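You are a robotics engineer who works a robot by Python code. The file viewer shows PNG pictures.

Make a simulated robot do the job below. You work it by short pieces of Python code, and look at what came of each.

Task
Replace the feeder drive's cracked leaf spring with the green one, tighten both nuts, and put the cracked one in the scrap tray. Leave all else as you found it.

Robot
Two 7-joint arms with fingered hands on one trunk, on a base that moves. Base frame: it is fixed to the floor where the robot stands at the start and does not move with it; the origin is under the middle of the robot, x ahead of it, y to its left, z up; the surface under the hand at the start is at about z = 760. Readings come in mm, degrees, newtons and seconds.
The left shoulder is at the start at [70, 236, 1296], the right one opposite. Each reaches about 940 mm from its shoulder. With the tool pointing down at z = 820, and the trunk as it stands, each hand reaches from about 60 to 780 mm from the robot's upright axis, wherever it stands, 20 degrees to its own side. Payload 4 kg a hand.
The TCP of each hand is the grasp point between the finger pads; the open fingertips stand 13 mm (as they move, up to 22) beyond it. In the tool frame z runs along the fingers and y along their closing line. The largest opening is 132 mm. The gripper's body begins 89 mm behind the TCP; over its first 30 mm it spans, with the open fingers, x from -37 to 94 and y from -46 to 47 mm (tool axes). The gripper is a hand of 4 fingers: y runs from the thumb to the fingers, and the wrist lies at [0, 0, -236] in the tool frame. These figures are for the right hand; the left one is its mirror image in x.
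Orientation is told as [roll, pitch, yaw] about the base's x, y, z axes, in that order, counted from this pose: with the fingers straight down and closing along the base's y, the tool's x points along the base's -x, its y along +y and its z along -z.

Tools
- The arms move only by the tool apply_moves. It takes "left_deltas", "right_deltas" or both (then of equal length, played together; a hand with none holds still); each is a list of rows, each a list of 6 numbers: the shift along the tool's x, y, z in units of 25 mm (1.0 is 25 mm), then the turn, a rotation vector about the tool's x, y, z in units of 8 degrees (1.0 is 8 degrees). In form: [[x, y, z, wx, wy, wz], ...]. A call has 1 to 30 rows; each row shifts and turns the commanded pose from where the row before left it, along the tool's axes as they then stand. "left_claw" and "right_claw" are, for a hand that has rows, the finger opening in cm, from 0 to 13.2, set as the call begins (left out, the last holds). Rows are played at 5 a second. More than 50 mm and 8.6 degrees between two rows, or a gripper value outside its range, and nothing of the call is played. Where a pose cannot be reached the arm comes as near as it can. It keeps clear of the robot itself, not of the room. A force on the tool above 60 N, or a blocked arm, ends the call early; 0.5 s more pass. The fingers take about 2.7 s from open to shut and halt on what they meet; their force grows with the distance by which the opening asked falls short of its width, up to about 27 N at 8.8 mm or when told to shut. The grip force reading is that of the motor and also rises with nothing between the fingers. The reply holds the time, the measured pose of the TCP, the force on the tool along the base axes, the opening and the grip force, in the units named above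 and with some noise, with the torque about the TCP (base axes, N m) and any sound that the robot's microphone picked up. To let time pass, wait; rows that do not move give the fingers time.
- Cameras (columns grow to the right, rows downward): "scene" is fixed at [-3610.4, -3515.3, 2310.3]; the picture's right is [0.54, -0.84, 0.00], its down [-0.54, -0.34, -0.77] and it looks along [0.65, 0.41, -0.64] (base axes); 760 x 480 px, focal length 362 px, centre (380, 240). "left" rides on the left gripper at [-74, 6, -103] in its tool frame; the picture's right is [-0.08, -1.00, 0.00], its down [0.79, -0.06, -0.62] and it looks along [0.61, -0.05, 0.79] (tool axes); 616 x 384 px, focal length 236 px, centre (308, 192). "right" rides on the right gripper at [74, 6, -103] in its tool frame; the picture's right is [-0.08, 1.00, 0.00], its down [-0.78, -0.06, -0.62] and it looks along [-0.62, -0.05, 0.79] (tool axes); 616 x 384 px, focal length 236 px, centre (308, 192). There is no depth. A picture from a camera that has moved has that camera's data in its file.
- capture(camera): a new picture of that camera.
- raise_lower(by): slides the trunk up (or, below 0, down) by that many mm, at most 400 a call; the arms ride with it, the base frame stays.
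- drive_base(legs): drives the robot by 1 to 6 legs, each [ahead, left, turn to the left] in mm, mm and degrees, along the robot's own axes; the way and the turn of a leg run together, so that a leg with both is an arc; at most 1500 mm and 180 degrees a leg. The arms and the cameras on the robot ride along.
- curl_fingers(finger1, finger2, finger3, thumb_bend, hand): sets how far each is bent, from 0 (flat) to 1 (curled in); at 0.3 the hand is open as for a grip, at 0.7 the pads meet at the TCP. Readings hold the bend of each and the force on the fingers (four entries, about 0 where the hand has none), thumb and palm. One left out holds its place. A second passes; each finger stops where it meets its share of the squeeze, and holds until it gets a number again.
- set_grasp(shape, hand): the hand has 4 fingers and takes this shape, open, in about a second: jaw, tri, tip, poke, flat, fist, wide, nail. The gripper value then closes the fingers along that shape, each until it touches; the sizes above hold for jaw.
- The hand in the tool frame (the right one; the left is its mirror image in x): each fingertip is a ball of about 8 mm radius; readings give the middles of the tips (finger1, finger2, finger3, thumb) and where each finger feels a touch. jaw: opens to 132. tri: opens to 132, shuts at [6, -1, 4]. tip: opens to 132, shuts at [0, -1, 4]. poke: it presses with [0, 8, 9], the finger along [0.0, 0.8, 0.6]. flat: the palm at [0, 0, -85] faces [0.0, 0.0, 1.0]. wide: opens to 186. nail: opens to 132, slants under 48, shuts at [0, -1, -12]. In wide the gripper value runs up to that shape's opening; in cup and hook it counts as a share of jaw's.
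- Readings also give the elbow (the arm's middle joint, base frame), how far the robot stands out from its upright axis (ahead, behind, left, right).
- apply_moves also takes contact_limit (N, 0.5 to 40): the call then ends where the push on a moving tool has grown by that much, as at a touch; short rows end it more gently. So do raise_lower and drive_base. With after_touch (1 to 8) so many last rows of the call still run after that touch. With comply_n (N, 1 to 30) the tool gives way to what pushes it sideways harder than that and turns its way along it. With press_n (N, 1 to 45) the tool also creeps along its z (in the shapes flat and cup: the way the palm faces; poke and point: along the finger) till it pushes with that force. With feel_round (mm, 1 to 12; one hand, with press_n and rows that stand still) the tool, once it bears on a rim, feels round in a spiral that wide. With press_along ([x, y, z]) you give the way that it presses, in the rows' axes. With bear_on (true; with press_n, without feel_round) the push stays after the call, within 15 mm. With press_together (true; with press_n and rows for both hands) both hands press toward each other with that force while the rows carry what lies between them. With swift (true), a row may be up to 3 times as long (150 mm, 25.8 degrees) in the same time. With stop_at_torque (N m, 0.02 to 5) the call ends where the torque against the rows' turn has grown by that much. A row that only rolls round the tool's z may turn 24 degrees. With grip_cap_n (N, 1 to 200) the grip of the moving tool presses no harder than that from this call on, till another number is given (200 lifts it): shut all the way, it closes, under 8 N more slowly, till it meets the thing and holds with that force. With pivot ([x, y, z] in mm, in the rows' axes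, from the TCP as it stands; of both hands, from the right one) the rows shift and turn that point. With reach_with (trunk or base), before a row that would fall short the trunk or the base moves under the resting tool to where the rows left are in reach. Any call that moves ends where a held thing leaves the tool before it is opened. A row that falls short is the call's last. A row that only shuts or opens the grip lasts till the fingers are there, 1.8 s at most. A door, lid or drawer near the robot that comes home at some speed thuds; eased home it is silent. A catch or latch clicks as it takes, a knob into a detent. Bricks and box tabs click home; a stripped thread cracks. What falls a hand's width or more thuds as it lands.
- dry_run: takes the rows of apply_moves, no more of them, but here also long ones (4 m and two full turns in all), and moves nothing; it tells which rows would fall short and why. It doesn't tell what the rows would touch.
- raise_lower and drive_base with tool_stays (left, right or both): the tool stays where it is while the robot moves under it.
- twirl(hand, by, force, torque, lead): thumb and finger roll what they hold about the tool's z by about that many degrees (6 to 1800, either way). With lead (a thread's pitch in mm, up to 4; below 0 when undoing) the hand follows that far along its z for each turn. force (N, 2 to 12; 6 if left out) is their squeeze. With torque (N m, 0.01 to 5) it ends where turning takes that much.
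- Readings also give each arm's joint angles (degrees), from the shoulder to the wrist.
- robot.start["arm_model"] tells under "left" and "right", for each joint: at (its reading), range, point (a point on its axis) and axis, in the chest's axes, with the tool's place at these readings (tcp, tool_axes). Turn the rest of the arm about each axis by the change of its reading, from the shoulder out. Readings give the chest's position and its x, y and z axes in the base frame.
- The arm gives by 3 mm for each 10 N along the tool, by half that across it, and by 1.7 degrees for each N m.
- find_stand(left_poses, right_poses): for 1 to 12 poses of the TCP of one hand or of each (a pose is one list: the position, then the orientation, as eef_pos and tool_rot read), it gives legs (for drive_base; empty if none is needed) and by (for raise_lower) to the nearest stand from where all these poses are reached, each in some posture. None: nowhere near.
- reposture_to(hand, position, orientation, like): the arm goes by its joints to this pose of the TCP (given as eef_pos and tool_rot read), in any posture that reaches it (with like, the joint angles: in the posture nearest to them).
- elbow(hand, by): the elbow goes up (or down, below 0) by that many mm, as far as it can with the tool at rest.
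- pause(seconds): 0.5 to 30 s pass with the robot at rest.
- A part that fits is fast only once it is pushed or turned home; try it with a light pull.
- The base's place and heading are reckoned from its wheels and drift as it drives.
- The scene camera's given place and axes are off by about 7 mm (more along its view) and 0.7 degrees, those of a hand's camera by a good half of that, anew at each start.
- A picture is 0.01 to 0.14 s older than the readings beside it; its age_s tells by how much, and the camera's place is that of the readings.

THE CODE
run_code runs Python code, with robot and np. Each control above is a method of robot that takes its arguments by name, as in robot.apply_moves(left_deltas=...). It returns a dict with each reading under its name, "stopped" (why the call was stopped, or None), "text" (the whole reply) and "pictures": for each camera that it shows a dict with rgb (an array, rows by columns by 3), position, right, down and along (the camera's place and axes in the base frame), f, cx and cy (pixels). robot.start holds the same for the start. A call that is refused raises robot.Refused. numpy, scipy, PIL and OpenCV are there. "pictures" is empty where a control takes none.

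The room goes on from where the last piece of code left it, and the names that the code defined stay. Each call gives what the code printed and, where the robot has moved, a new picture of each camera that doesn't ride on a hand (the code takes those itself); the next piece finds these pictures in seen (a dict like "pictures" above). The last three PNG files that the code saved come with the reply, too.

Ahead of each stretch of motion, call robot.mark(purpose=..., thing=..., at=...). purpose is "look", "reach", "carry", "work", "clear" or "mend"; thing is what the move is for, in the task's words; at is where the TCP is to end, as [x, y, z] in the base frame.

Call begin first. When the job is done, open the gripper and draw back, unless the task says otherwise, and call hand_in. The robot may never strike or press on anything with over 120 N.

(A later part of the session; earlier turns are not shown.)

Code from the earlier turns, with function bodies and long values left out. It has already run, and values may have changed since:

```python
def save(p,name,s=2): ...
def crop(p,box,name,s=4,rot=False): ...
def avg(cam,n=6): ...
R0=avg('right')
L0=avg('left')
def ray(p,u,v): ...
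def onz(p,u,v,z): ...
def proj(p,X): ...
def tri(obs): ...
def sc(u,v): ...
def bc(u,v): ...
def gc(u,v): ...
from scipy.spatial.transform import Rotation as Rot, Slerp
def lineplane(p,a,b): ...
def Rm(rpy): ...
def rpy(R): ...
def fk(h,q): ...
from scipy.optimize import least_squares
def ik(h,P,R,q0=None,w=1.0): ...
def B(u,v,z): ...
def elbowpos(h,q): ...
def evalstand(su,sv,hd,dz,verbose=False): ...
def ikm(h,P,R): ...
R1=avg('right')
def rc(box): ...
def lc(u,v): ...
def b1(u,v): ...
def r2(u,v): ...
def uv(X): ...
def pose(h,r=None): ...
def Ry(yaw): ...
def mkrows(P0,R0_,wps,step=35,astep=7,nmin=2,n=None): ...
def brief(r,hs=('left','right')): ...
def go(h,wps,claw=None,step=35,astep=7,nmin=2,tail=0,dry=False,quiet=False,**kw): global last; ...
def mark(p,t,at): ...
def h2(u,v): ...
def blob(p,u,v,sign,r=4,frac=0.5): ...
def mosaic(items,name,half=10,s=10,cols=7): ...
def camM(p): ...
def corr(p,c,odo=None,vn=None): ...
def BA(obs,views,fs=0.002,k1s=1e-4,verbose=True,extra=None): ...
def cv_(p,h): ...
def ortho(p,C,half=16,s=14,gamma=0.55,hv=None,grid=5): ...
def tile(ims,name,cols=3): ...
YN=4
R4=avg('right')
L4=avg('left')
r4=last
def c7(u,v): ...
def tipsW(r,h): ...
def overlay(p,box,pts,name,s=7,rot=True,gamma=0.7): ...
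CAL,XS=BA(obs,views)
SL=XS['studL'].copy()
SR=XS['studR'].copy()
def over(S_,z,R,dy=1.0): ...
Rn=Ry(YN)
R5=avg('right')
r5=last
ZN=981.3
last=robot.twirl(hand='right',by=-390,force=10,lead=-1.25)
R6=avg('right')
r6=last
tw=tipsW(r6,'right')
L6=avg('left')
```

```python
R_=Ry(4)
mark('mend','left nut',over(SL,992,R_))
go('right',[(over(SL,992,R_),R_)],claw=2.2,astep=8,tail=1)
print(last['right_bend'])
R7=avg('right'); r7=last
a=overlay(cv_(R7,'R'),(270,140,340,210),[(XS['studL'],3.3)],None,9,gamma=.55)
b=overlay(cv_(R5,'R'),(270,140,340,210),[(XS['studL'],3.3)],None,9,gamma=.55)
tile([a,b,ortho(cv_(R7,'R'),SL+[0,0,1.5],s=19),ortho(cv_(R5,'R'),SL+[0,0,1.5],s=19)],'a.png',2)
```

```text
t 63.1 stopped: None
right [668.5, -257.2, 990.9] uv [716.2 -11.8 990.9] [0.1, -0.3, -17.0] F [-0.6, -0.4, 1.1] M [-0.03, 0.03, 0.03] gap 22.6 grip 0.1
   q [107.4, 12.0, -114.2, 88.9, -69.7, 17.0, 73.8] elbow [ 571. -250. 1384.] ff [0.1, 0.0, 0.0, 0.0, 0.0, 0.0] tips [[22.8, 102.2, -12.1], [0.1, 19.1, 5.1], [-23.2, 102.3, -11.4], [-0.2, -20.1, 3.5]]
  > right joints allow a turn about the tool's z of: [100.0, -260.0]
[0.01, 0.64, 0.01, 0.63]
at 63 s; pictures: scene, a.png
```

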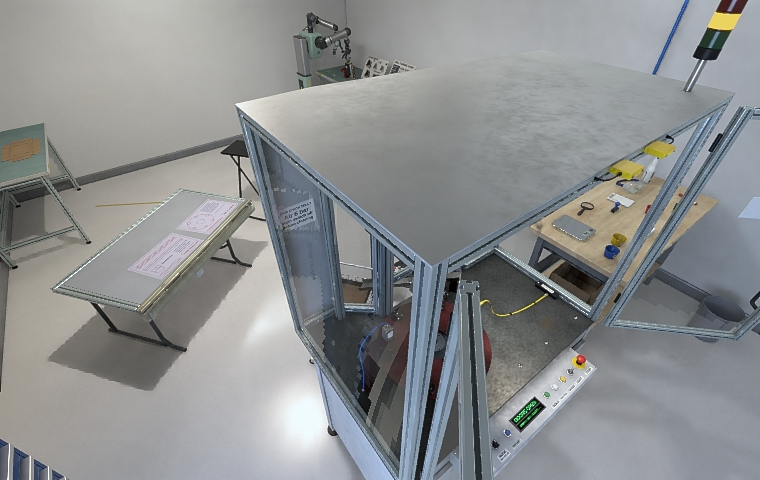

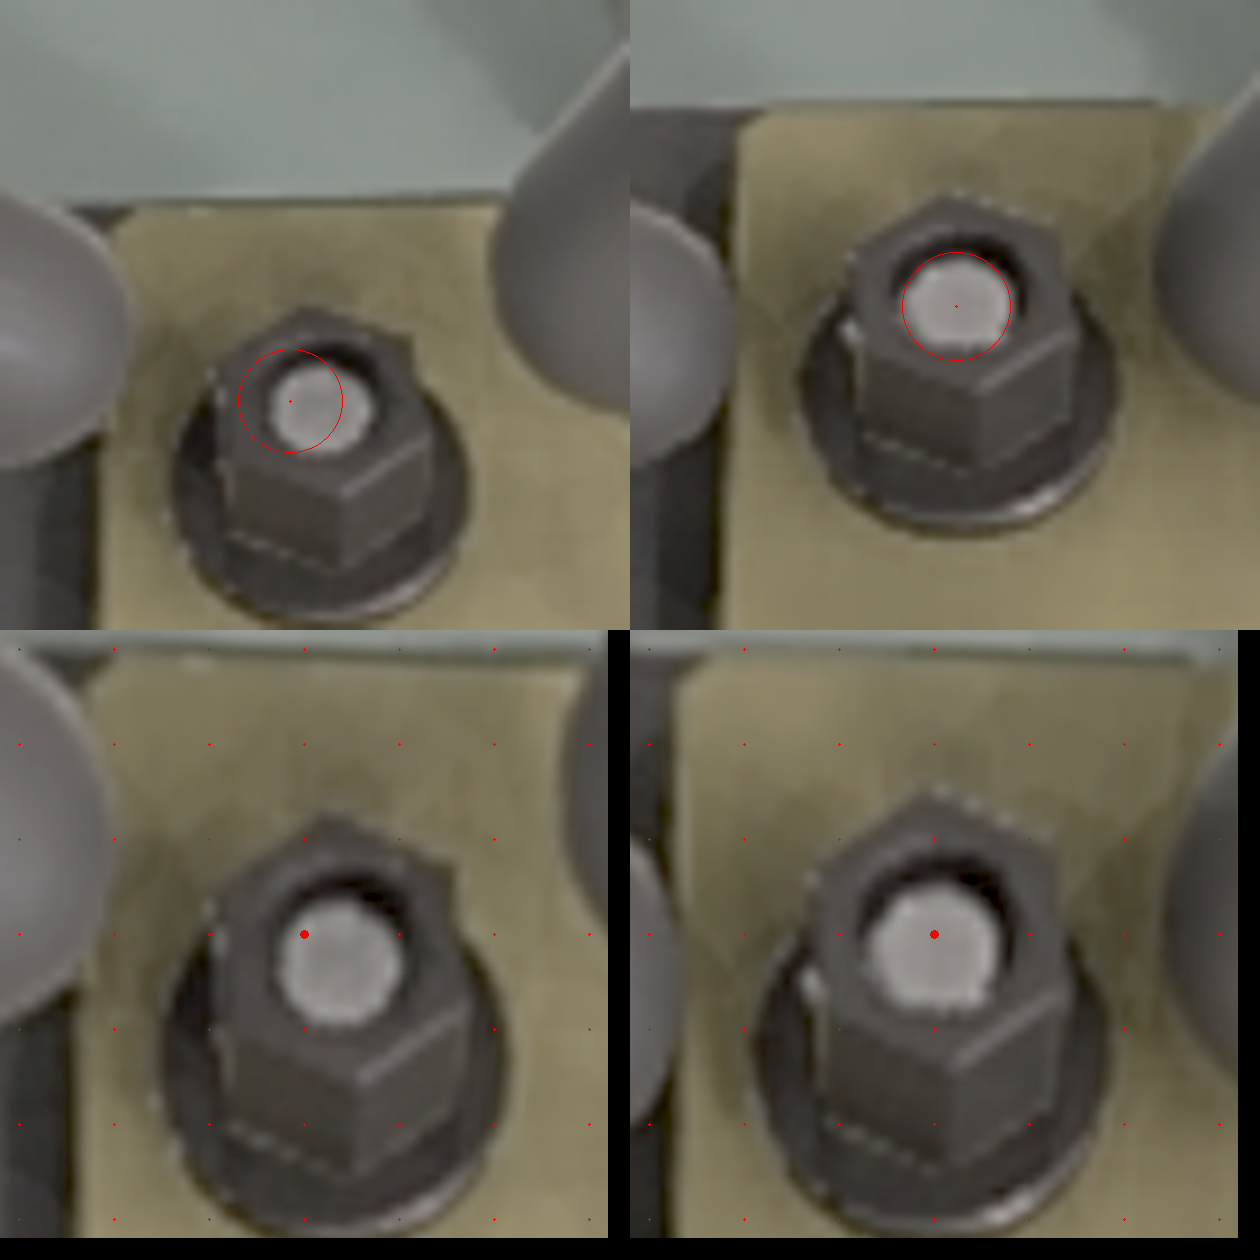

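```python
def findstud(p,S_,h='R',r=None):
    c=cv_(p,h); q=proj(c,S_); dist=(np.array(S_)-c['position'])@c['along']; r=r or 5.0*236/dist
    q=blob(p,q[0],q[1],1,r=r); q=blob(p,q[0],q[1],1,r=r); return onz(c,q[0],q[1],S_[2]),q
s7,q=findstud(R7,SL+[0,-1.5,0]); print(s7,uv(s7),uv(SL)); s5,q=findstud(R5,SL); print(uv(s5)); print(uv(findstud(R4,SL)[0]))
R_=Ry(7)
mark('reach','left nut',over(s7,980.7,R_))
go('right',[(over(s7,980.7,R_),R_)],step=4,tail=1)
R8=avg('right',4); s8,q=findstud(R8,s7); P,R=pose('right'); print('stud in tool',R.T@(s8-P))
```

```text
[ 664.2  -258.78  977.38] [712.68 -14.76 977.38] [713.54 -12.85 977.38]
[713.54 -12.99 977.38]
[713.43 -12.84 977.38]
t 64.4 stopped: None
right [661.2, -258.0, 980.4] uv [709.6 -15.1 980.4] [-0.1, 0.1, -13.5] F [-0.2, 0.1, 0.7] M [-0.02, -0.02, 0.01] gap 22.6 grip 0.1
   q [106.9, 12.4, -114.9, 89.9, -68.9, 16.4, 70.9] elbow [ 570. -254. 1383.] ff [0.1, 0.0, 0.0, 0.0, 0.1, 0.0] tips [[22.8, 102.2, -12.1], [0.1, 19.1, 5.1], [-23.2, 102.3, -11.4], [-0.2, -20.1, 3.5]]
  > right joints allow a turn about the tool's z of: [100.0, -260.0]
stud in tool [-3.79  1.39  3.01]
at 64 s; pictures: scene
```

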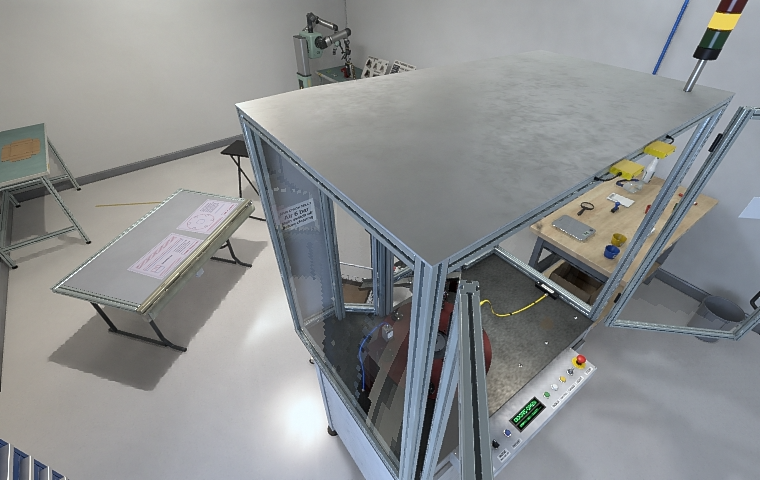

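```python
def mount(pairs,h):
    ts=[];Ms=[]
    for p,r in pairs:
        P,R=pose(h,r); ts.append(R.T@(p['position']-P)); Ms.append(R.T@camM(p))
    print(np.array(ts)); return np.median(ts,0),Rot.from_matrix(np.array(Ms)).mean().as_matrix()
MT={'right':mount([(R0,robot.start),(R4,r4),(R5,r5),(R6,r6),(R7,r7),(R8,last)],'right'),'left':mount([(L0,robot.start),(L4,r4),(L6,r6)],'left')}
print(MT)
for i in range(6):
    p=robot.capture(camera='right')['pictures']['right']; print(p['position'],p['along'],p['age_s'])
print(R8['position'],R7['position'])
```

```text
[[  73.7     6.   -102.3 ]
 [  74.39    6.95 -103.46]
 [  74.85    7.62 -104.04]
 [  73.29    6.26 -101.4 ]
 [  75.83    5.38 -101.79]
 [  74.24    6.72 -104.08]]
[[ -73.41    5.23 -102.63]
 [ -73.62    5.25 -104.32]
 [ -73.62    5.25 -104.32]]
{'right': (array([  74.31,    6.49, -102.88]), array([[-0.08, -0.79, -0.61],
       [ 1.  , -0.06, -0.05],
       [ 0.  , -0.62,  0.79]])), 'left': (array([ -73.62,    5.25, -104.32]), array([[-0.08,  0.79,  0.61],
       [-1.  , -0.06, -0.05],
       [-0.  , -0.62,  0.79]]))}
[ 590.8 -234.  1084.6] [ 0.59 -0.19 -0.79] 0.037
[ 590.8 -234.  1084.6] [ 0.59 -0.19 -0.79] 0.037
[ 590.8 -234.  1084.6] [ 0.59 -0.19 -0.79] 0.037
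[ 590.8 -234.  1084.6] [ 0.59 -0.19 -0.79] 0.037
[ 590.8 -234.  1084.6] [ 0.59 -0.19 -0.79] 0.037
[ 590.8 -234.  1084.6] [ 0.59 -0.19 -0.79] 0.037
[ 590.8 -234.  1084.6] [ 597.  -229.9 1092.3]
at 64 s; pictures: none, as the robot has not moved
```

```python
MT['right']=(np.array([74,6.2,-102.9]),MT['right'][1]); MT['left']=(np.array([-74,6.0,-103.]),MT['left'][1])
def campose(p,h):
    t,M=MT[h]; R=camM(p)@M.T; return p['position']-R@t,R
def intool(p,X,h):
    P,R=campose(p,h); return R.T@(np.array(X)-P)
def rel(h,d=(0,0,0),w=(0,0,0),n=1,claw=None,tail=0,quiet=False,**kw):
    global last
    row=[float(x) for x in np.r_[np.array(d)/25/n,np.array(w)/8/n]]
    a={h+'_deltas':[row]*n+[[0.]*6]*tail}
    if claw is not None: a[h+'_claw']=float(claw)
    last=robot.apply_moves(**a,**kw)
    if not quiet: brief(last,(h,))
    return last
print(intool(R8,s8,'right'),intool(R5,s5,'right'),campose(R8,'right')[0])
e=intool(R8,s8,'right')-[0,-1,0]
rel('right',(e[0],e[1],0),n=2,claw=1.9,tail=1)
R9=avg('right',4); s9,q=findstud(R9,s8); print(intool(R9,s9,'right'),uv(s9))
overlay(cv_(R9,'R'),(250,130,360,240),[(s9,3.3)],'a.png',9)
```

```text
[-3.84  0.73  4.33] [-0.53 -2.53  3.54] [ 661.3  -257.35  981.71]
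t 65.5 stopped: None
right [666.7, -255.4, 982.6] uv [713.9 -10.7 982.6] [0.0, 0.1, -13.4] F [-0.2, 0.8, -0.4] M [0.0, 0.02, -0.01] gap 17.6 grip 0.2
   q [106.8, 11.5, -114.9, 88.5, -68.9, 16.8, 70.4] elbow [ 571. -248. 1381.] ff [0.1, 0.1, 0.0, 0.0, 0.0, 0.0] tips [[22.7, 99.5, -9.0], [-0.8, 16.5, 5.4], [-23.5, 101.0, -10.0], [0.0, -18.9, 3.7]]
  > right joints allow a turn about the tool's z of: [100.0, -260.0]
[ 0.44 -2.31  4.07] [712.23 -12.65 977.38]
at 65 s; pictures: scene, a.png
```

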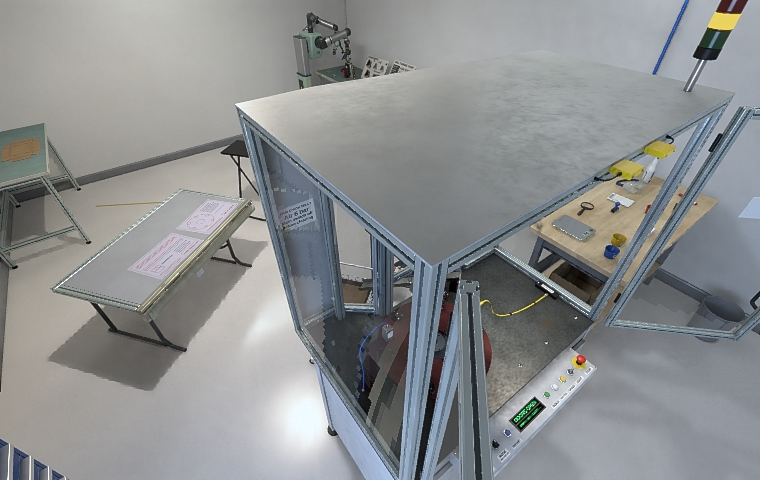

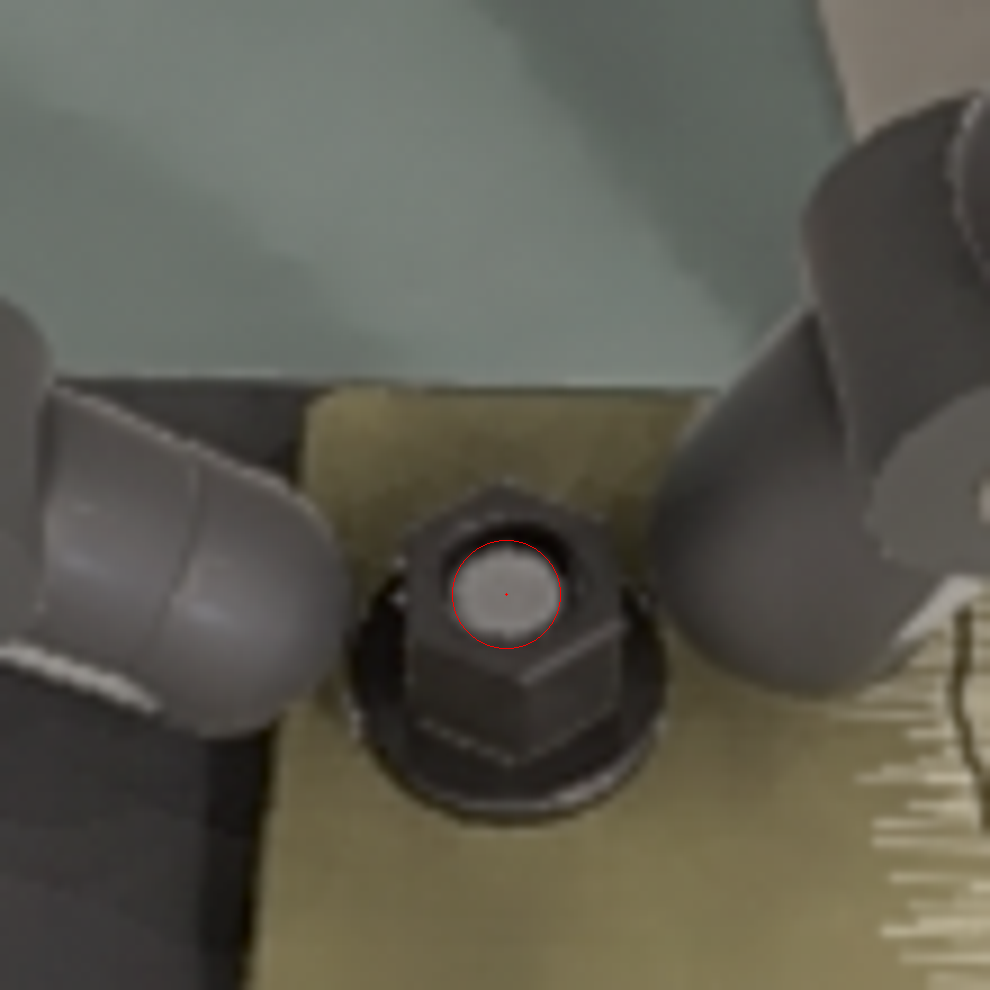

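```python
def pnp(p,h,pts,verbose=True,rs=0.15):
    c=cv_(p,h[0].upper())
    def f(x):
        q=corr(c,np.zeros(7),None,x); return np.r_[np.concatenate([(proj(q,X)-np.array(uvp))/0.3 for X,uvp in pts]),x[:3]/1.5,x[3:]/rs]
    s=least_squares(f,np.zeros(6)); pc=corr(p,np.zeros(7),None,s.x); pc['position']=p['position']+s.x[:3]+(c['position']-p['position'])-Rot.from_rotvec(np.radians(s.x[3:])).apply(c['position']-p['position'])
    if verbose: print('shift',s.x,'res',s.fun[:-6]*.3)
    return pc
def studs(p,h='R',g=None):
    return [(S_,findstud(p,S_+(0 if g is None else g),h)[1]) for S_ in (SL,SR)]
for nm,p in (('R4',R4),('R5',R5),('R7',R7),('R8',R8),('R9',R9)):
    pc=pnp(p,'right',studs(p)); P,R=campose(pc,'right'); print(nm,uv(P),rpy(R),'studL in tool',R.T@(SL-P))
```

```text
shift [-0.09  0.03  0.45 -0.03  0.01  0.04] res [ 0.02 -0.08 -0.02  0.09]
R4 [ 712.63  -12.85 1001.57] [ -0.45   0.41 -16.39] studL in tool [-1.08  0.14 24.18]
shift [ 0.3   0.   -0.5   0.04 -0.01 -0.05] res [-0.02  0.1   0.02 -0.1 ]
R5 [713.12 -10.37 980.42] [  0.15  -0.19 -16.44] studL in tool [-0.25 -2.51  3.04]
shift [ 0.79  1.65  1.08  0.   -0.02  0.04] res [ 0.08 -0.03 -0.03  0.05]
R7 [714.4  -10.92 990.73] [  0.08  -0.2  -16.99] studL in tool [ 1.01 -1.9  13.35]
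shift [ 0.34  0.27  0.1   0.02 -0.01 -0.02] res [ 0.    0.06  0.   -0.05]
R8 [709.7  -14.03 981.81] [ -0.06  -0.01 -13.44] studL in tool [-3.95  0.73  4.43]
shift [ 0.8  -0.5   0.49 -0.02 -0.02  0.01] res [-0.01  0.    0.    0.02]
R9 [713.36 -10.5  981.97] [  0.02   0.01 -13.46] studL in tool [ 0.09 -2.35  4.59]
at 65 s; pictures: none, as the robot has not moved
```

```python
mark('work','left nut',over(SL,981.3,R_))
rel('right',(0,-0.8,0.6),n=1,claw=0.5,tail=4)
print(last['right_bend'])
R10=avg('right',4); crop(R10,(190,100,600,300),'a.png',3,True)
```

```text
t 67.0 stopped: None
right [665.9, -257.3, 981.1] uv [713.8 -12.8 981.1] [0.1, 0.1, -13.6] F [-0.6, 0.6, -0.4] M [0.1, -0.03, -0.02] gap 10.0 grip 16.2
   q [106.6, 11.9, -114.9, 88.7, -68.8, 16.7, 70.4] elbow [ 572. -249. 1380.] ff [0.1, 15.0, 0.0, 0.0, 13.6, 0.0] tips [[23.6, 84.9, 0.4], [0.4, 12.3, 5.4], [-22.7, 85.2, -0.6], [0.2, -12.2, 3.2]]
  > left_mean force: [0.21, -0.23, 0.0]
  > right_mean force: [-0.01, 0.53, 0.04]
  > right_touch: [-, [1.4, 7.8, 9.3], -, [-0.1, -6.4, 2.8]]
  > right joints allow a turn about the tool's z of: [100.0, -260.0]
[0.19, 0.68, 0.2, 0.67]
at 67 s; pictures: scene, a.png
```

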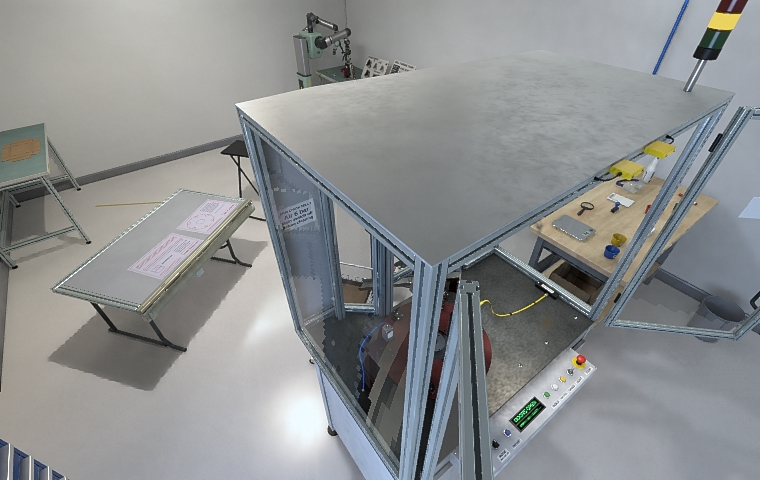

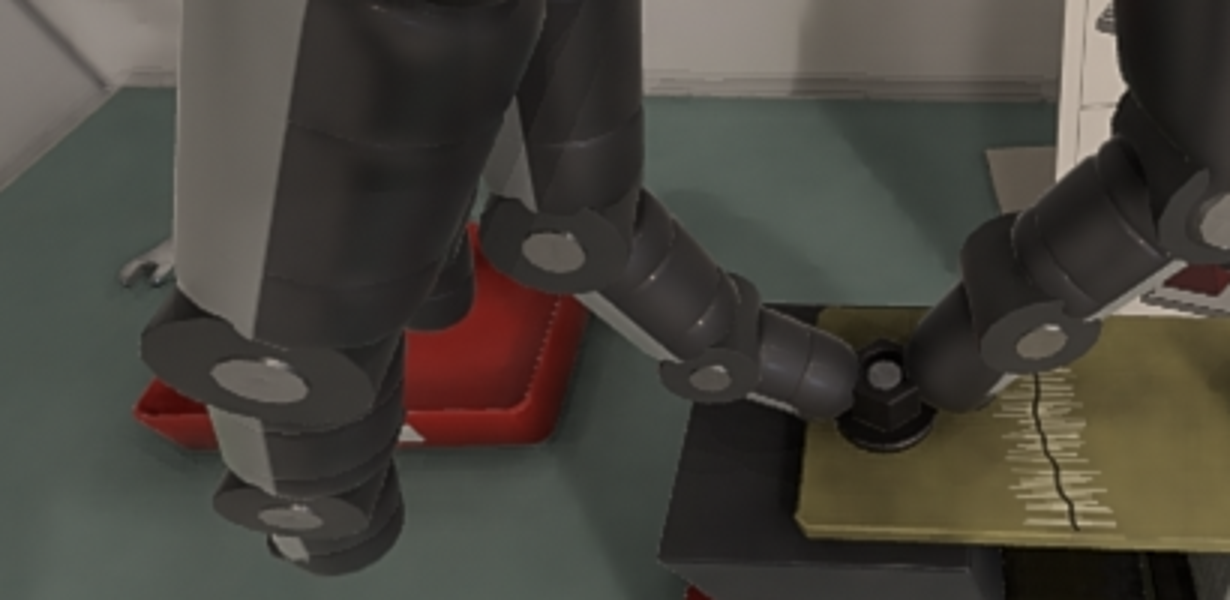

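```python
rel('right',(0,0,0),(0,0,-24),n=4,tail=1,stop_at_torque=0.6)
R11=avg('right',4)
tile([overlay(cv_(p,'R'),(270,140,340,210),[],None,9,gamma=.55) for p in (R10,R11)],'a.png',2)
```

```text
t 68.2 stopped: None
right [668.7, -256.0, 979.5] uv [715.9 -10.6 979.5] [0.0, -0.2, 10.8] F [4.6, 1.8, 1.5] M [0.06, -0.01, 0.01] gap 9.6 grip 13.5
   q [109.4, 10.7, -119.0, 89.6, -64.6, 18.8, 48.0] elbow [ 567. -243. 1396.] ff [0.0, 13.5, 0.0, 0.0, 10.8, 0.1] tips [[22.8, 78.2, 4.4], [0.1, 13.6, 4.4], [-23.3, 76.3, 3.5], [0.2, -12.2, 3.2]]
  > right_touch: [-, [2.5, 9.1, 10.8], -, [3.1, -7.0, 4.6]]
  > right joints allow a turn about the tool's z of: [130.0, -230.0]
at 68 s; pictures: scene, a.png
```

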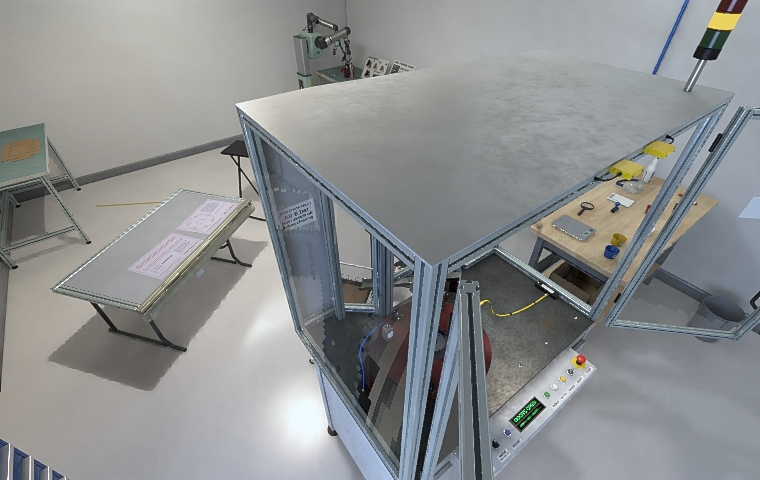

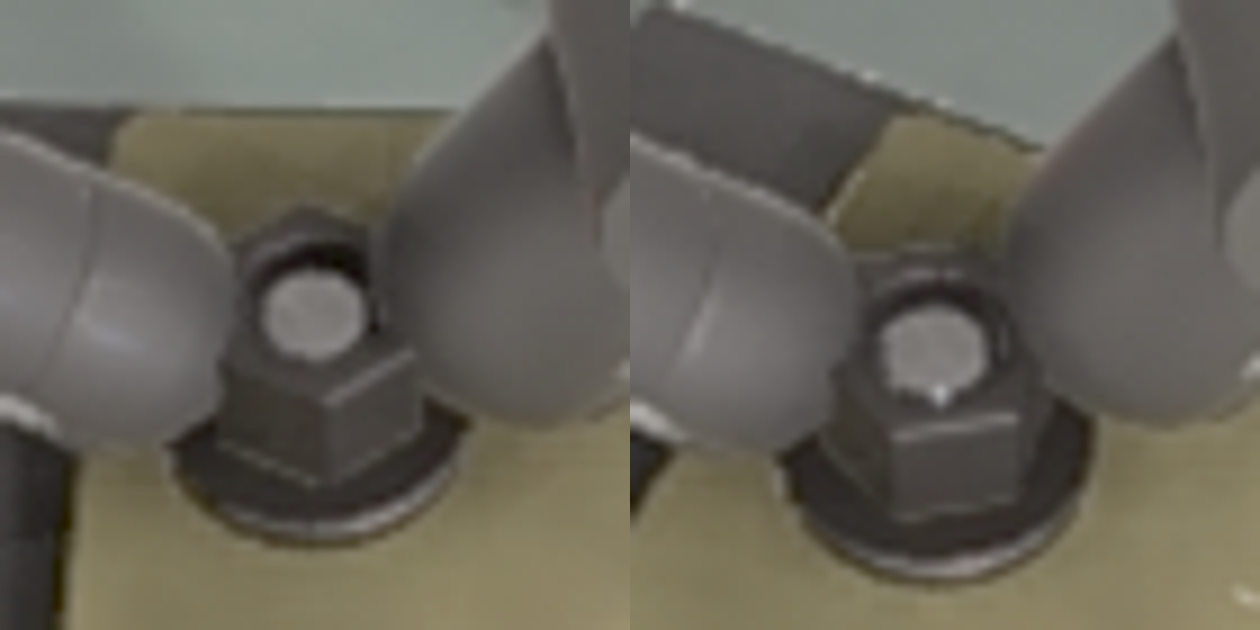

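```python
c6=cv_(R6,'R')
for q in [(558,195),(682,172),(610,205),(515,243),(720,290),(610,358),(625,118),(490,157),(780,220)]:
    print(q,uv(onz(c6,*r2(*q),763)),uv(onz(c6,*r2(*q),795)))
C=B(1000,400,763)
R10b=R10
ims=[ortho(cv_(p,'R'),C,half=130,hv=130,s=2.5,gamma=.8,grid=20) for p in (R6,R11,R1,R10)]
tile(ims,'a.png',2)
crop(R6,rc((520,140,720,230)),'b.png',12,True)
```

```text
(558, 195) [911.66 452.89 763.  ] [887.6  402.09 795.  ]
(682, 172) [1081.06  407.82  763.  ] [1040.62  361.37  795.  ]
(610, 205) [954.84 394.58 763.  ] [926.61 349.41 795.  ]
(515, 243) [819.35 389.6  763.  ] [804.23 344.91 795.  ]
(720, 290) [962.46 192.53 763.  ] [933.49 166.91 795.  ]
(610, 358) [814.7  176.98 763.  ] [800.03 152.87 795.  ]
(625, 118) [1111.59  593.59  763.  ] [1068.19  529.17  795.  ]
(490, 157) [879.96 598.41 763.  ] [858.97 533.52 795.  ]
(780, 220) [1107.72  249.62  763.  ] [1064.7   218.48  795.  ]
at 68 s; pictures: a.png, b.png
```

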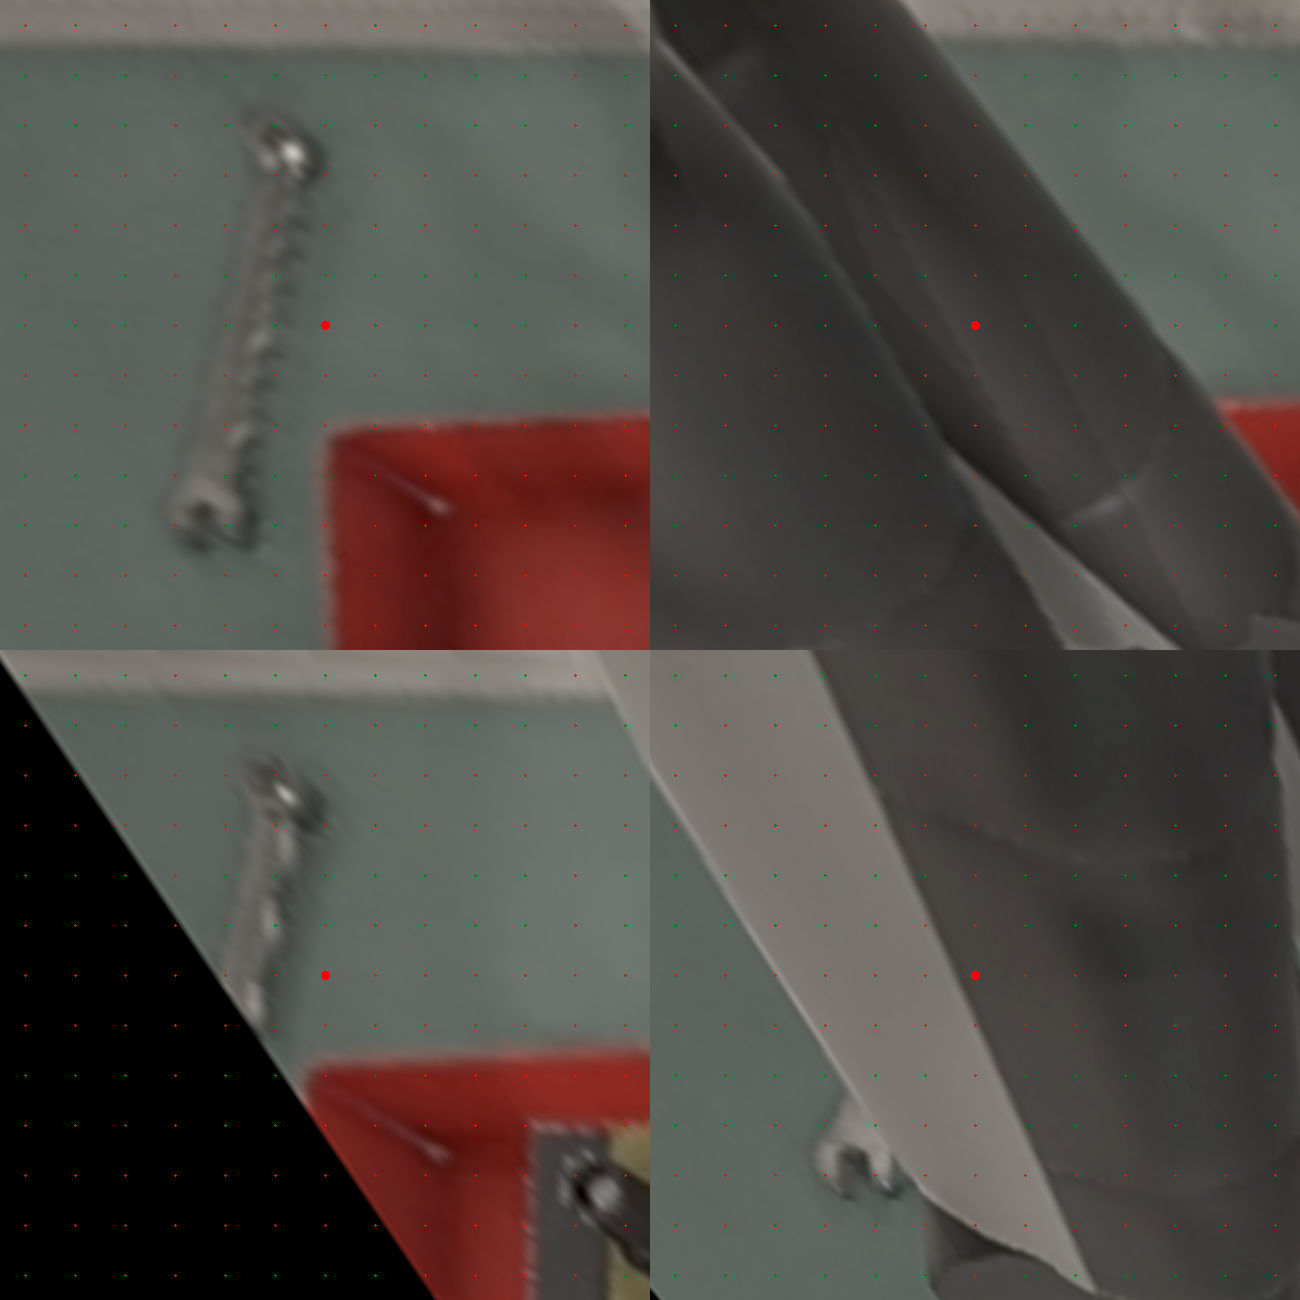

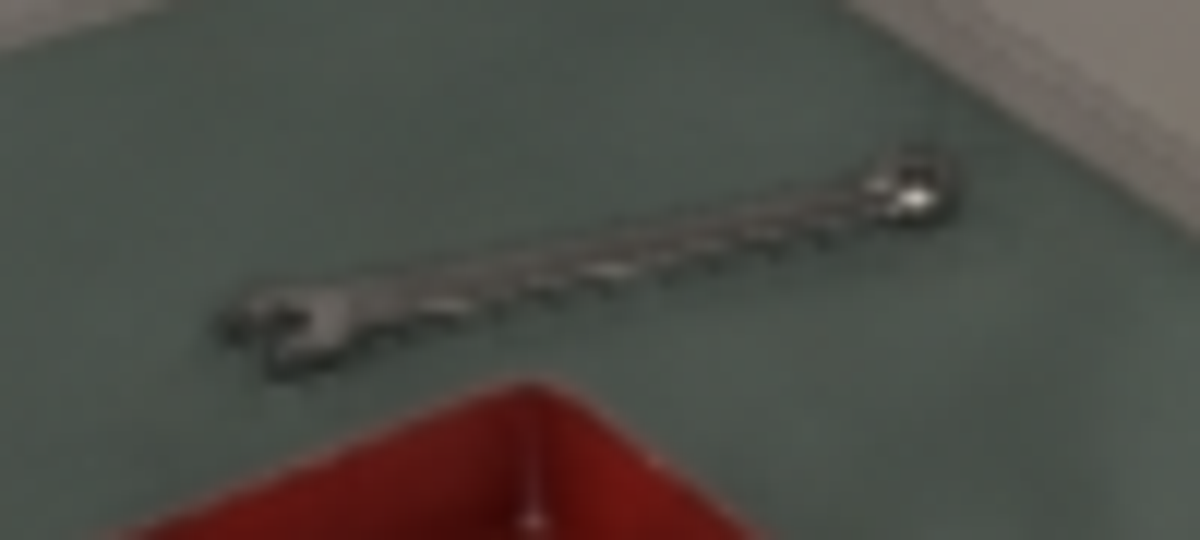

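```python
def dirv(a): return np.array([np.cos(np.radians(a)),np.sin(np.radians(a))])
def evalstand2(su,sv,hd,dz,verbose=True):
    Rh=Rot.from_euler('z',-hd,degrees=True).as_matrix(); out=[]
    Lst=[('right','nutR',(713,-93,981),0),('right','nutL',(713,-13,981),0),('right','nutdown',(590,-150,775),0),
        ('left','spanner',(985,433,765),-12),('left','spr',(713,-55,970),90),('left','tray',(865,250,790),90),('left','green',(654,446,765),39),('left','rest',(627,229,780),90)]
    for nm,c,ys in (('wL',(713,-13),(60,90,130)),('wR',(713,-93),(20,60,130,170))):
        for y in ys: p=np.array(c)+95*dirv(y); Lst.append(('left',nm,(p[0],p[1],978),y))
    for h,n,(u,v,z),yaw in Lst:
        q,e,mg=ik(h,Rh@np.array([u-su,v-sv,z-1295.-dz]),Rm([0,0,yaw-hd]),np.array([110,15,-120,90,-62,25,0.]))
        if verbose: print('  ',h,n,yaw,q.round(0),round(e,1),round(mg),(Rh.T@elbowpos(h,q)+[su,sv,1295+dz]).round(0))
for st in [(290,25,0,-100),(310,25,0,-30),(320,25,0,0),(300,-10,0,-50)]:
    print(st); evalstand2(*st)
c4=cv_(R4,'R')
print('back edge',uv(onz(c4,*r2(560,248),760)),'wall foot/top of baseboard?',uv(onz(c4,*r2(560,238),760)))
for q in [(910,195),(402,22),(455,45),(935,215),(1040,255)]: print(q,uv(onz(R0,q[0]/2,q[1]/2,0)))
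```

```text
(290, 25, 0, -100)
   right nutR 0 [ 129.   29. -118.  124.  -65.   24.   92.] 0.0 19 [ 613. -350. 1385.]
   right nutL 0 [ 127.   16. -114.  117.  -62.   26.  100.] 0.0 22 [ 636. -277. 1393.]
   right nutdown 0 [  95.   38. -123.  138.  -66.  -19.   95.] 0.0 6 [ 646. -402. 1203.]
   left spanner -12 [  84.   15. -147.   19.  -54.   50. -168.] 1.6 0 [ 691.  338. 1133.]
   left spr 90 [ 124.   -3. -112.  101.  -60.   29.   15.] 0.0 20 [ 647.  215. 1381.]
   left tray 90 [  96.   31. -119.   84.  -65.    8.  -37.] 0.0 19 [ 667.  420. 1216.]
   left green 39 [  76.   81.  -97.  118.  -72.  -12. -106.] 0.0 12 [ 437.  601. 1170.]
   left rest 90 [  96.   45. -121.  134.  -67.  -15.   -5.] 0.0 10 [ 622.  488. 1206.]
   left wL 60 [ 126.   14. -118.  108.  -62.   28.  -28.] 0.0 22 [ 643.  321. 1385.]
   left wL 90 [ 127.   18. -115.  119.  -62.   25.    9.] 0.0 22 [ 633.  344. 1391.]
   left wL 130 [ 128.   16. -110.  127.  -61.   24.   61.] 0.0 17 [ 631.  330. 1398.]
   left wR 20 [ 122.   -8. -118.   81.  -62.   36.  -70.] 0.0 15 [ 652.  187. 1364.]
   left wR 60 [ 124.    2. -116.   98.  -61.   31.  -24.] 0.0 23 [ 650.  248. 1382.]
   left wR 130 [ 127.    3. -108.  117.  -59.   27.   65.] 0.0 25 [ 639.  252. 1399.]
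   left wR 170 [ 127.   -6. -103.  112.  -59.   28.  111.] 0.0 17 [ 633.  197. 1397.]
(310, 25, 0, -30)
   right nutR 0 [ 119.   29. -119.  127.  -64.   12.   95.] 0.0 17 [ 662. -350. 1408.]
   right nutL 0 [ 118.   15. -116.  120.  -61.   15.  103.] 0.0 23 [ 685. -272. 1415.]
   right nutdown 0 [  78.   40. -120.  131.  -66.  -31.   88.] 0.0 13 [ 652. -409. 1192.]
   left spanner -12 [  79.   17. -147.   22.  -44.   46. -160.] 0.0 0 [ 702.  347. 1173.]
   left spr 90 [ 115.   -4. -113.  104.  -61.   19.   18.] 0.0 19 [ 693.  208. 1401.]
   left tray 90 [  85.   33. -113.   82.  -64.   -1.  -39.] 0.0 20 [ 682.  425. 1228.]
   left green 39 [  54.   79.  -87.  113.  -62.  -18. -112.] 0.0 22 [ 455.  598. 1210.]
   left rest 90 [  79.   46. -117.  128.  -66.  -27.  -12.] 0.0 16 [ 632.  491. 1203.]
   left wL 60 [ 117.   14. -118.  111.  -62.   17.  -25.] 0.0 22 [ 689.  322. 1408.]
   left wL 90 [ 118.   17. -117.  122.  -61.   14.   12.] 0.0 22 [ 682.  339. 1413.]
   left wL 130 [ 119.   13. -113.  130.  -60.   12.   65.] 0.0 14 [ 684.  312. 1421.]
   left wR 20 [ 113.   -7. -117.   85.  -63.   26.  -67.] 0.0 16 [ 695.  193. 1388.]
   left wR 60 [ 116.    2. -116.  102.  -61.   20.  -21.] 0.0 23 [ 696.  247. 1404.]
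   left wR 130 [ 118.    0. -110.  119.  -59.   15.   68.] 0.0 23 [ 688.  234. 1419.]
   left wR 170 [ 117.   -9. -106.  114.  -60.   17.  114.] 0.0 14 [ 680.  177. 1414.]
(320, 25, 0, 0)
   right nutR 0 [ 114.   28. -119.  128.  -64.    7.   96.] 0.0 16 [ 683. -349. 1415.]
   right nutL 0 [ 114.   14. -116.  121.  -61.   10.  104.] 0.0 23 [ 706. -268. 1421.]
   right nutdown 0 [  70.   41. -117.  128.  -66.  -36.   83.] 0.0 16 [ 646. -414. 1187.]
   left spanner -12 [  75.   17. -147.   21.  -41.   45. -159.] 0.1 0 [ 706.  346. 1184.]
   left spr 90 [ 111.   -5. -113.  104.  -61.   14.   18.] 0.0 18 [ 712.  204. 1406.]
   left tray 90 [  80.   33. -111.   81.  -63.   -4.  -41.] 0.0 21 [ 687.  427. 1233.]
   left green 39 [  46.   78.  -83.  111.  -58.  -20. -115.] 0.0 26 [ 463.  595. 1226.]
   left rest 90 [  71.   46. -114.  125.  -65.  -31.  -16.] 0.0 19 [ 629.  494. 1201.]
   left wL 60 [ 113.   14. -118.  112.  -62.   12.  -24.] 0.0 22 [ 708.  322. 1415.]
   left wL 90 [ 114.   17. -117.  123.  -61.    9.   13.] 0.0 21 [ 704.  336. 1419.]
   left wL 130 [ 114.   11. -114.  130.  -60.    7.   66.] 0.0 14 [ 707.  303. 1427.]
   left wR 20 [ 109.   -7. -116.   86.  -63.   21.  -67.] 0.0 16 [ 713.  194. 1396.]
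   left wR 60 [ 112.    2. -116.  103.  -61.   16.  -20.] 0.0 23 [ 715.  246. 1411.]
   left wR 130 [ 113.   -1. -111.  120.  -60.   10.   69.] 0.0 22 [ 708.  226. 1424.]
   left wR 170 [ 113.  -11. -107.  114.  -61.   12.  115.] 0.0 12 [ 699.  168. 1416.]
(300, -10, 0, -50)
   right nutR 0 [ 121.   23. -117.  123.  -63.   17.   97.] 0.0 21 [ 656. -352. 1406.]
   right nutL 0 [ 120.   10. -114.  115.  -61.   19.  104.] 0.0 23 [ 673. -275. 1409.]
   right nutdown 0 [  85.   30. -122.  132.  -65.  -26.   97.] 0.0 12 [ 677. -396. 1201.]
   left spanner -12 [  78.   18. -147.   16.  -47.   49. -166.] 8.6 0 [ 689.  317. 1149.]
   left spr 90 [ 118.    1. -113.  108.  -60.   20.   16.] 0.0 24 [ 678.  208. 1400.]
   left tray 90 [  88.   36. -114.   82.  -65.    2.  -43.] 0.0 19 [ 664.  408. 1223.]
   left green 39 [  56.   82.  -85.  110.  -64.  -14. -116.] 0.0 20 [ 432.  567. 1204.]
   left rest 90 [  82.   53. -116.  129.  -67.  -23.  -18.] 0.0 15 [ 593.  489. 1201.]
   left wL 60 [ 120.   20. -119.  113.  -63.   19.  -30.] 0.0 21 [ 665.  319. 1400.]
   left wL 90 [ 121.   23. -118.  123.  -63.   16.    7.] 0.0 21 [ 656.  340. 1404.]
   left wL 130 [ 122.   20. -114.  133.  -61.   14.   60.] 0.0 11 [ 658.  319. 1413.]
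   left wR 20 [ 116.   -2. -118.   89.  -62.   27.  -69.] 0.0 21 [ 682.  189. 1387.]
   left wR 60 [ 119.    7. -117.  105.  -61.   22.  -24.] 0.0 23 [ 678.  245. 1401.]
   left wR 130 [ 121.    7. -111.  123.  -59.   17.   66.] 0.0 21 [ 670.  239. 1416.]
   left wR 170 [ 121.   -3. -106.  120.  -59.   18.  113.] 0.0 20 [ 667.  180. 1414.]
back edge [1110.48   42.93  760.  ] wall foot/top of baseboard? [1130.02   43.84  760.  ]
(910, 195) [576.93 565.55   0.  ]
(402, 22) [ 562.55 -645.36    0.  ]
(455, 45) [ 572.3 -539.2    0. ]
(935, 215) [602.07 658.13   0.  ]
(1040, 255) [ 616.82 1000.47    0.  ]
at 68 s; pictures: none, as the robot has not moved
```

```python
for st in [(310,40,-8,-50),(305,60,-10,-40),(325,50,0,-60)]:
    print(st); evalstand2(*st)
```

```text
(310, 40, -8, -50)
   right nutR 0 [ 121.   21. -117.  121.  -62.   17.   89.] 0.0 22 [ 619. -341. 1407.]
   right nutL 0 [ 120.    9. -114.  115.  -61.   19.   97.] 0.0 23 [ 643. -268. 1411.]
   right nutdown 0 [  85.   33. -121.  130.  -65.  -25.   85.] 0.0 14 [ 620. -408. 1202.]
   left spanner -12 [  87.   37. -133.   47.  -53.   27. -164.] 0.0 8 [ 722.  414. 1208.]
   left spr 90 [ 118.    3. -114.  109.  -60.   20.   24.] 0.0 24 [ 716.  209. 1400.]
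   left tray 90 [  88.   44. -114.   93.  -65.   -3.  -34.] 0.0 19 [ 705.  449. 1224.]
   left green 39 [   6.   91.  -44.  121.  -56.  -17. -108.] 0.0 23 [ 481.  607. 1234.]
   left rest 90 [  81.   53. -118.  135.  -68.  -28.   -4.] 0.0 9 [ 669.  492. 1194.]
   left wL 60 [ 120.   22. -119.  118.  -63.   18.  -20.] 0.0 21 [ 714.  331. 1401.]
   left wL 90 [ 122.   25. -117.  128.  -63.   15.   18.] 0.0 16 [ 708.  345. 1405.]
   left wL 130 [ 122.   19. -113.  135.  -61.   14.   71.] 0.0 9 [ 710.  312. 1415.]
   left wR 20 [ 117.    1. -118.   92.  -62.   26.  -62.] 0.0 22 [ 719.  202. 1390.]
   left wR 60 [ 119.   10. -117.  108.  -61.   21.  -15.] 0.0 23 [ 720.  254. 1402.]
   left wR 130 [ 121.    6. -110.  124.  -59.   17.   75.] 0.0 20 [ 710.  232. 1416.]
   left wR 170 [ 120.   -4. -106.  118.  -60.   19.  120.] 0.0 19 [ 700.  173. 1412.]
(305, 60, -10, -40)
   right nutR 0 [ 119.   22. -118.  120.  -63.   16.   85.] 0.0 21 [ 604. -333. 1408.]
   right nutL 0 [ 119.    9. -115.  114.  -61.   18.   93.] 0.0 23 [ 631. -263. 1412.]
   right nutdown 0 [  83.   36. -120.  127.  -65.  -25.   78.] 0.0 17 [ 588. -410. 1203.]
   left spanner -12 [  86.   38. -131.   48.  -53.   25. -163.] 0.0 9 [ 726.  427. 1213.]
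   left spr 90 [ 117.    2. -114.  106.  -60.   19.   24.] 0.0 24 [ 720.  209. 1400.]
   left tray 90 [  86.   44. -113.   92.  -65.   -4.  -32.] 0.0 19 [ 714.  454. 1226.]
   left green 39 [  11.   90.  -51.  122.  -55.  -19. -105.] 0.0 22 [ 495.  620. 1236.]
   left rest 90 [  79.   51. -118.  134.  -67.  -29.   -1.] 0.0 10 [ 686.  489. 1195.]
   left wL 60 [ 119.   22. -119.  116.  -63.   17.  -18.] 0.0 21 [ 723.  331. 1403.]
   left wL 90 [ 120.   24. -117.  126.  -63.   14.   19.] 0.0 18 [ 719.  343. 1408.]
   left wL 130 [ 120.   18. -113.  133.  -61.   13.   73.] 0.0 11 [ 719.  308. 1417.]
   left wR 20 [ 115.    1. -118.   89.  -62.   25.  -61.] 0.0 22 [ 723.  203. 1390.]
   left wR 60 [ 117.    9. -117.  106.  -61.   20.  -15.] 0.0 23 [ 726.  254. 1403.]
   left wR 130 [ 119.    5. -111.  121.  -60.   16.   75.] 0.0 23 [ 716.  230. 1417.]
   left wR 170 [ 118.   -5. -107.  115.  -60.   18.  120.] 0.0 18 [ 703.  172. 1412.]
(325, 50, 0, -60)
   right nutR 0 [ 124.   34. -118.  132.  -65.   16.   95.] 0.0 12 [ 650. -354. 1396.]
   right nutL 0 [ 123.   20. -115.  126.  -62.   18.  104.] 0.0 18 [ 680. -276. 1408.]
   right nutdown 0 [  83.   45. -122.  139.  -67.  -30.   89.] 0.0 5 [ 652. -410. 1188.]
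   left spanner -12 [  88.   24. -136.   43.  -52.   31. -162.] 0.0 10 [ 715.  411. 1200.]
   left spr 90 [ 119.   -7. -110.  103.  -60.   23.   21.] 0.0 16 [ 693.  213. 1394.]
   left tray 90 [  91.   32. -116.   90.  -64.    1.  -32.] 0.0 20 [ 702.  446. 1226.]
   left green 39 [  60.   81.  -90.  121.  -67.  -19. -104.] 0.0 17 [ 467.  625. 1191.]
   left rest 90 [  87.   39. -122.  134.  -66.  -24.    0.] 0.0 10 [ 677.  485. 1205.]
   left wL 60 [ 121.   11. -116.  112.  -61.   21.  -21.] 0.0 23 [ 694.  328. 1403.]
   left wL 90 [ 122.   14. -114.  123.  -61.   19.   17.] 0.0 21 [ 688.  344. 1409.]
   left wL 130 [ 123.   10. -109.  130.  -59.   17.   69.] 0.0 14 [ 688.  317. 1416.]
   left wR 20 [ 118.  -10. -115.   84.  -62.   30.  -64.] 0.0 13 [ 696.  199. 1380.]
   left wR 60 [ 120.   -1. -114.  102.  -60.   25.  -17.] 0.0 22 [ 698.  253. 1398.]
   left wR 130 [ 122.   -3. -107.  118.  -59.   20.   72.] 0.0 20 [ 687.  240. 1413.]
   left wR 170 [ 122.  -12. -103.  112.  -60.   22.  117.] 0.0 11 [ 676.  183. 1407.]
at 68 s; pictures: none, as the robot has not moved
```

```python
def chk(st,Lst):
    su,sv,hd,dz=st; Rh=Rot.from_euler('z',-hd,degrees=True).as_matrix()
    for h,n,(u,v,z),yaw in Lst:
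        q,e,mg=ik(h,Rh@np.array([u-su,v-sv,z-1295.-dz]),Rm([0,0,yaw-hd]),np.array([110,15,-120,90,-62,25,0.]))
        print('  ',h,n,yaw,q.round(0),round(e,1),round(mg),(Rh.T@elbowpos(h,q)+[su,sv,1295+dz]).round(0))
Lst=[('left','sp',(960,439,772),168),('left','sp',(995,431,772),168),('left','sp',(1025,425,772),-12),('left','spup',(995,431,880),168),('left','green',(654,446,770),39),('left','greenup',(654,446,880),39),('left','rest',(627,229,780),90),('right','down',(600,-190,775),0),('right','wait',(690,-270,1020),90)]
for st in [(320,0,-3,-50),(320,0,-6,-30),(325,0,-6,0)]: print(st); chk(st,Lst)
```

```text
(320, 0, -3, -50)
   left sp 168 [  81.   38. -112.   42.  -66.   15.   -1.] 0.0 18 [ 694.  410. 1187.]
   left sp 168 [  81.   25. -135.   26.  -56.   37.    6.] 0.0 12 [ 721.  345. 1175.]
   left sp -12 [  78.   19. -147.   16.  -47.   50. -165.] 9.3 0 [ 725.  315. 1153.]
   left spup 168 [  95.   33. -127.   40.  -70.   29.    2.] 0.0 14 [ 713.  384. 1254.]
   left green 39 [  26.   89.  -59.  117.  -61.  -15. -114.] 0.0 23 [ 446.  578. 1222.]
   left greenup 39 [  -7.  113.  -24.  128.  -52.    1. -103.] 0.0 16 [ 459.  555. 1367.]
   left rest 90 [  80.   56. -116.  134.  -68.  -27.  -13.] 0.0 10 [ 624.  495. 1194.]
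   right down 0 [  83.   39. -121.  133.  -66.  -27.   87.] 0.0 11 [ 646. -449. 1196.]
   right wait 90 [ 134.   53. -125.  135.  -74.   19.  -16.] 0.0 9 [ 538. -506. 1394.]
(320, 0, -6, -30)
   left sp 168 [  77.   43. -108.   43.  -65.   12.   -1.] 0.0 19 [ 698.  415. 1196.]
   left sp 168 [  79.   30. -128.   26.  -58.   32.    3.] 0.0 19 [ 728.  350. 1185.]
   left sp -12 [  76.   22. -147.   15.  -45.   50. -163.] 5.0 0 [ 732.  313. 1159.]
   left spup 168 [  93.   39. -123.   43.  -70.   23.    2.] 0.0 14 [ 716.  397. 1264.]
   left green 39 [   5.   92.  -45.  116.  -52.  -15. -115.] 0.0 28 [ 470.  573. 1257.]
   left greenup 39 [   0.  112.  -36.  128.  -49.   -2. -105.] 0.0 16 [ 469.  554. 1378.]
   left rest 90 [  71.   61. -111.  133.  -67.  -31.  -16.] 0.0 11 [ 622.  497. 1192.]
   right down 0 [  80.   36. -120.  128.  -65.  -28.   82.] 0.0 16 [ 630. -451. 1198.]
   right wait 90 [ 129.   48. -124.  133.  -71.   16.  -17.] 0.0 11 [ 540. -502. 1410.]
(325, 0, -6, 0)
   left sp 168 [  73.   41. -105.   39.  -63.   12.   -3.] 0.0 21 [ 703.  405. 1204.]
   left sp 168 [  75.   28. -132.   24.  -52.   36.    8.] 0.0 15 [ 730.  342. 1195.]
   left sp -12 [  72.   22. -147.   14.  -40.   50. -160.] 7.9 0 [ 731.  312. 1170.]
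   left spup 168 [  89.   40. -119.   42.  -69.   21.    1.] 0.0 15 [ 720.  398. 1275.]
   left green 39 [  14.   89.  -57.  113.  -49.  -17. -118.] 0.0 31 [ 477.  571. 1265.]
   left greenup 39 [  -3.  108.  -36.  126.  -48.   -6. -107.] 0.0 18 [ 480.  560. 1384.]
   left rest 90 [  62.   61. -106.  129.  -65.  -35.  -22.] 0.0 15 [ 615.  497. 1195.]
   right down 0 [  72.   37. -117.  124.  -65.  -32.   77.] 0.0 19 [ 621. -455. 1195.]
   right wait 90 [ 124.   49. -123.  133.  -70.   11.  -16.] 0.0 11 [ 555. -506. 1419.]
at 68 s; pictures: none, as the robot has not moved
```

```python
T=B(555,-204,1030)
mark('clear','left nut',T)
rel('right',(0,0,0),n=1,claw=2.4,tail=1,quiet=True)
P,R=pose('right')
go('right',[(P+[0,0,40],R),(B(660,-80,1035),Ry(55)),(T,Ry(95))],step=35,astep=8)
def drive_to(u,v,hd,**kw):
    global last
    tgt=B(u,v,0); cur=np.array(last['robot x, y, heading']); th=-20.1+hd-cur[2]
    d=tgt[:2]-cur[:2]; a=np.radians(-(cur[2]+th/2)); d2=np.array([[np.cos(a),-np.sin(a)],[np.sin(a),np.cos(a)]])@d/np.sinc(np.radians(th/2)/np.pi)
    last=robot.drive_base(legs=[[float(d2[0]),float(d2[1]),float(th)]],**kw); brief(last); print(last['robot x, y, heading'],last['stands out'])
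Ra=avg('right',3); crop(Ra,(0,0,616,384),'r.png',2,True)
```

```text
t 73.1 stopped: None
right [450.6, -382.8, 1029.6] uv [ 554.7 -204.6 1029.6] [0.0, 0.0, 74.4] F [0.5, -0.5, 0.4] M [0.02, -0.01, 0.02] gap 24.1 grip 0.1
   q [129.2, 48.9, -126.7, 135.5, -68.7, 13.4, -13.0] elbow [ 440. -452. 1435.] ff [0.0, 0.0, 0.0, 0.1, 0.1, 0.0] tips [[22.5, 103.8, -13.7], [0.7, 20.0, 4.8], [-23.2, 101.8, -11.6], [-0.1, -21.7, 3.3]]
  > right joints allow a turn about the tool's z of: [180.0, -160.0]
at 73 s; pictures: scene, r.png
```

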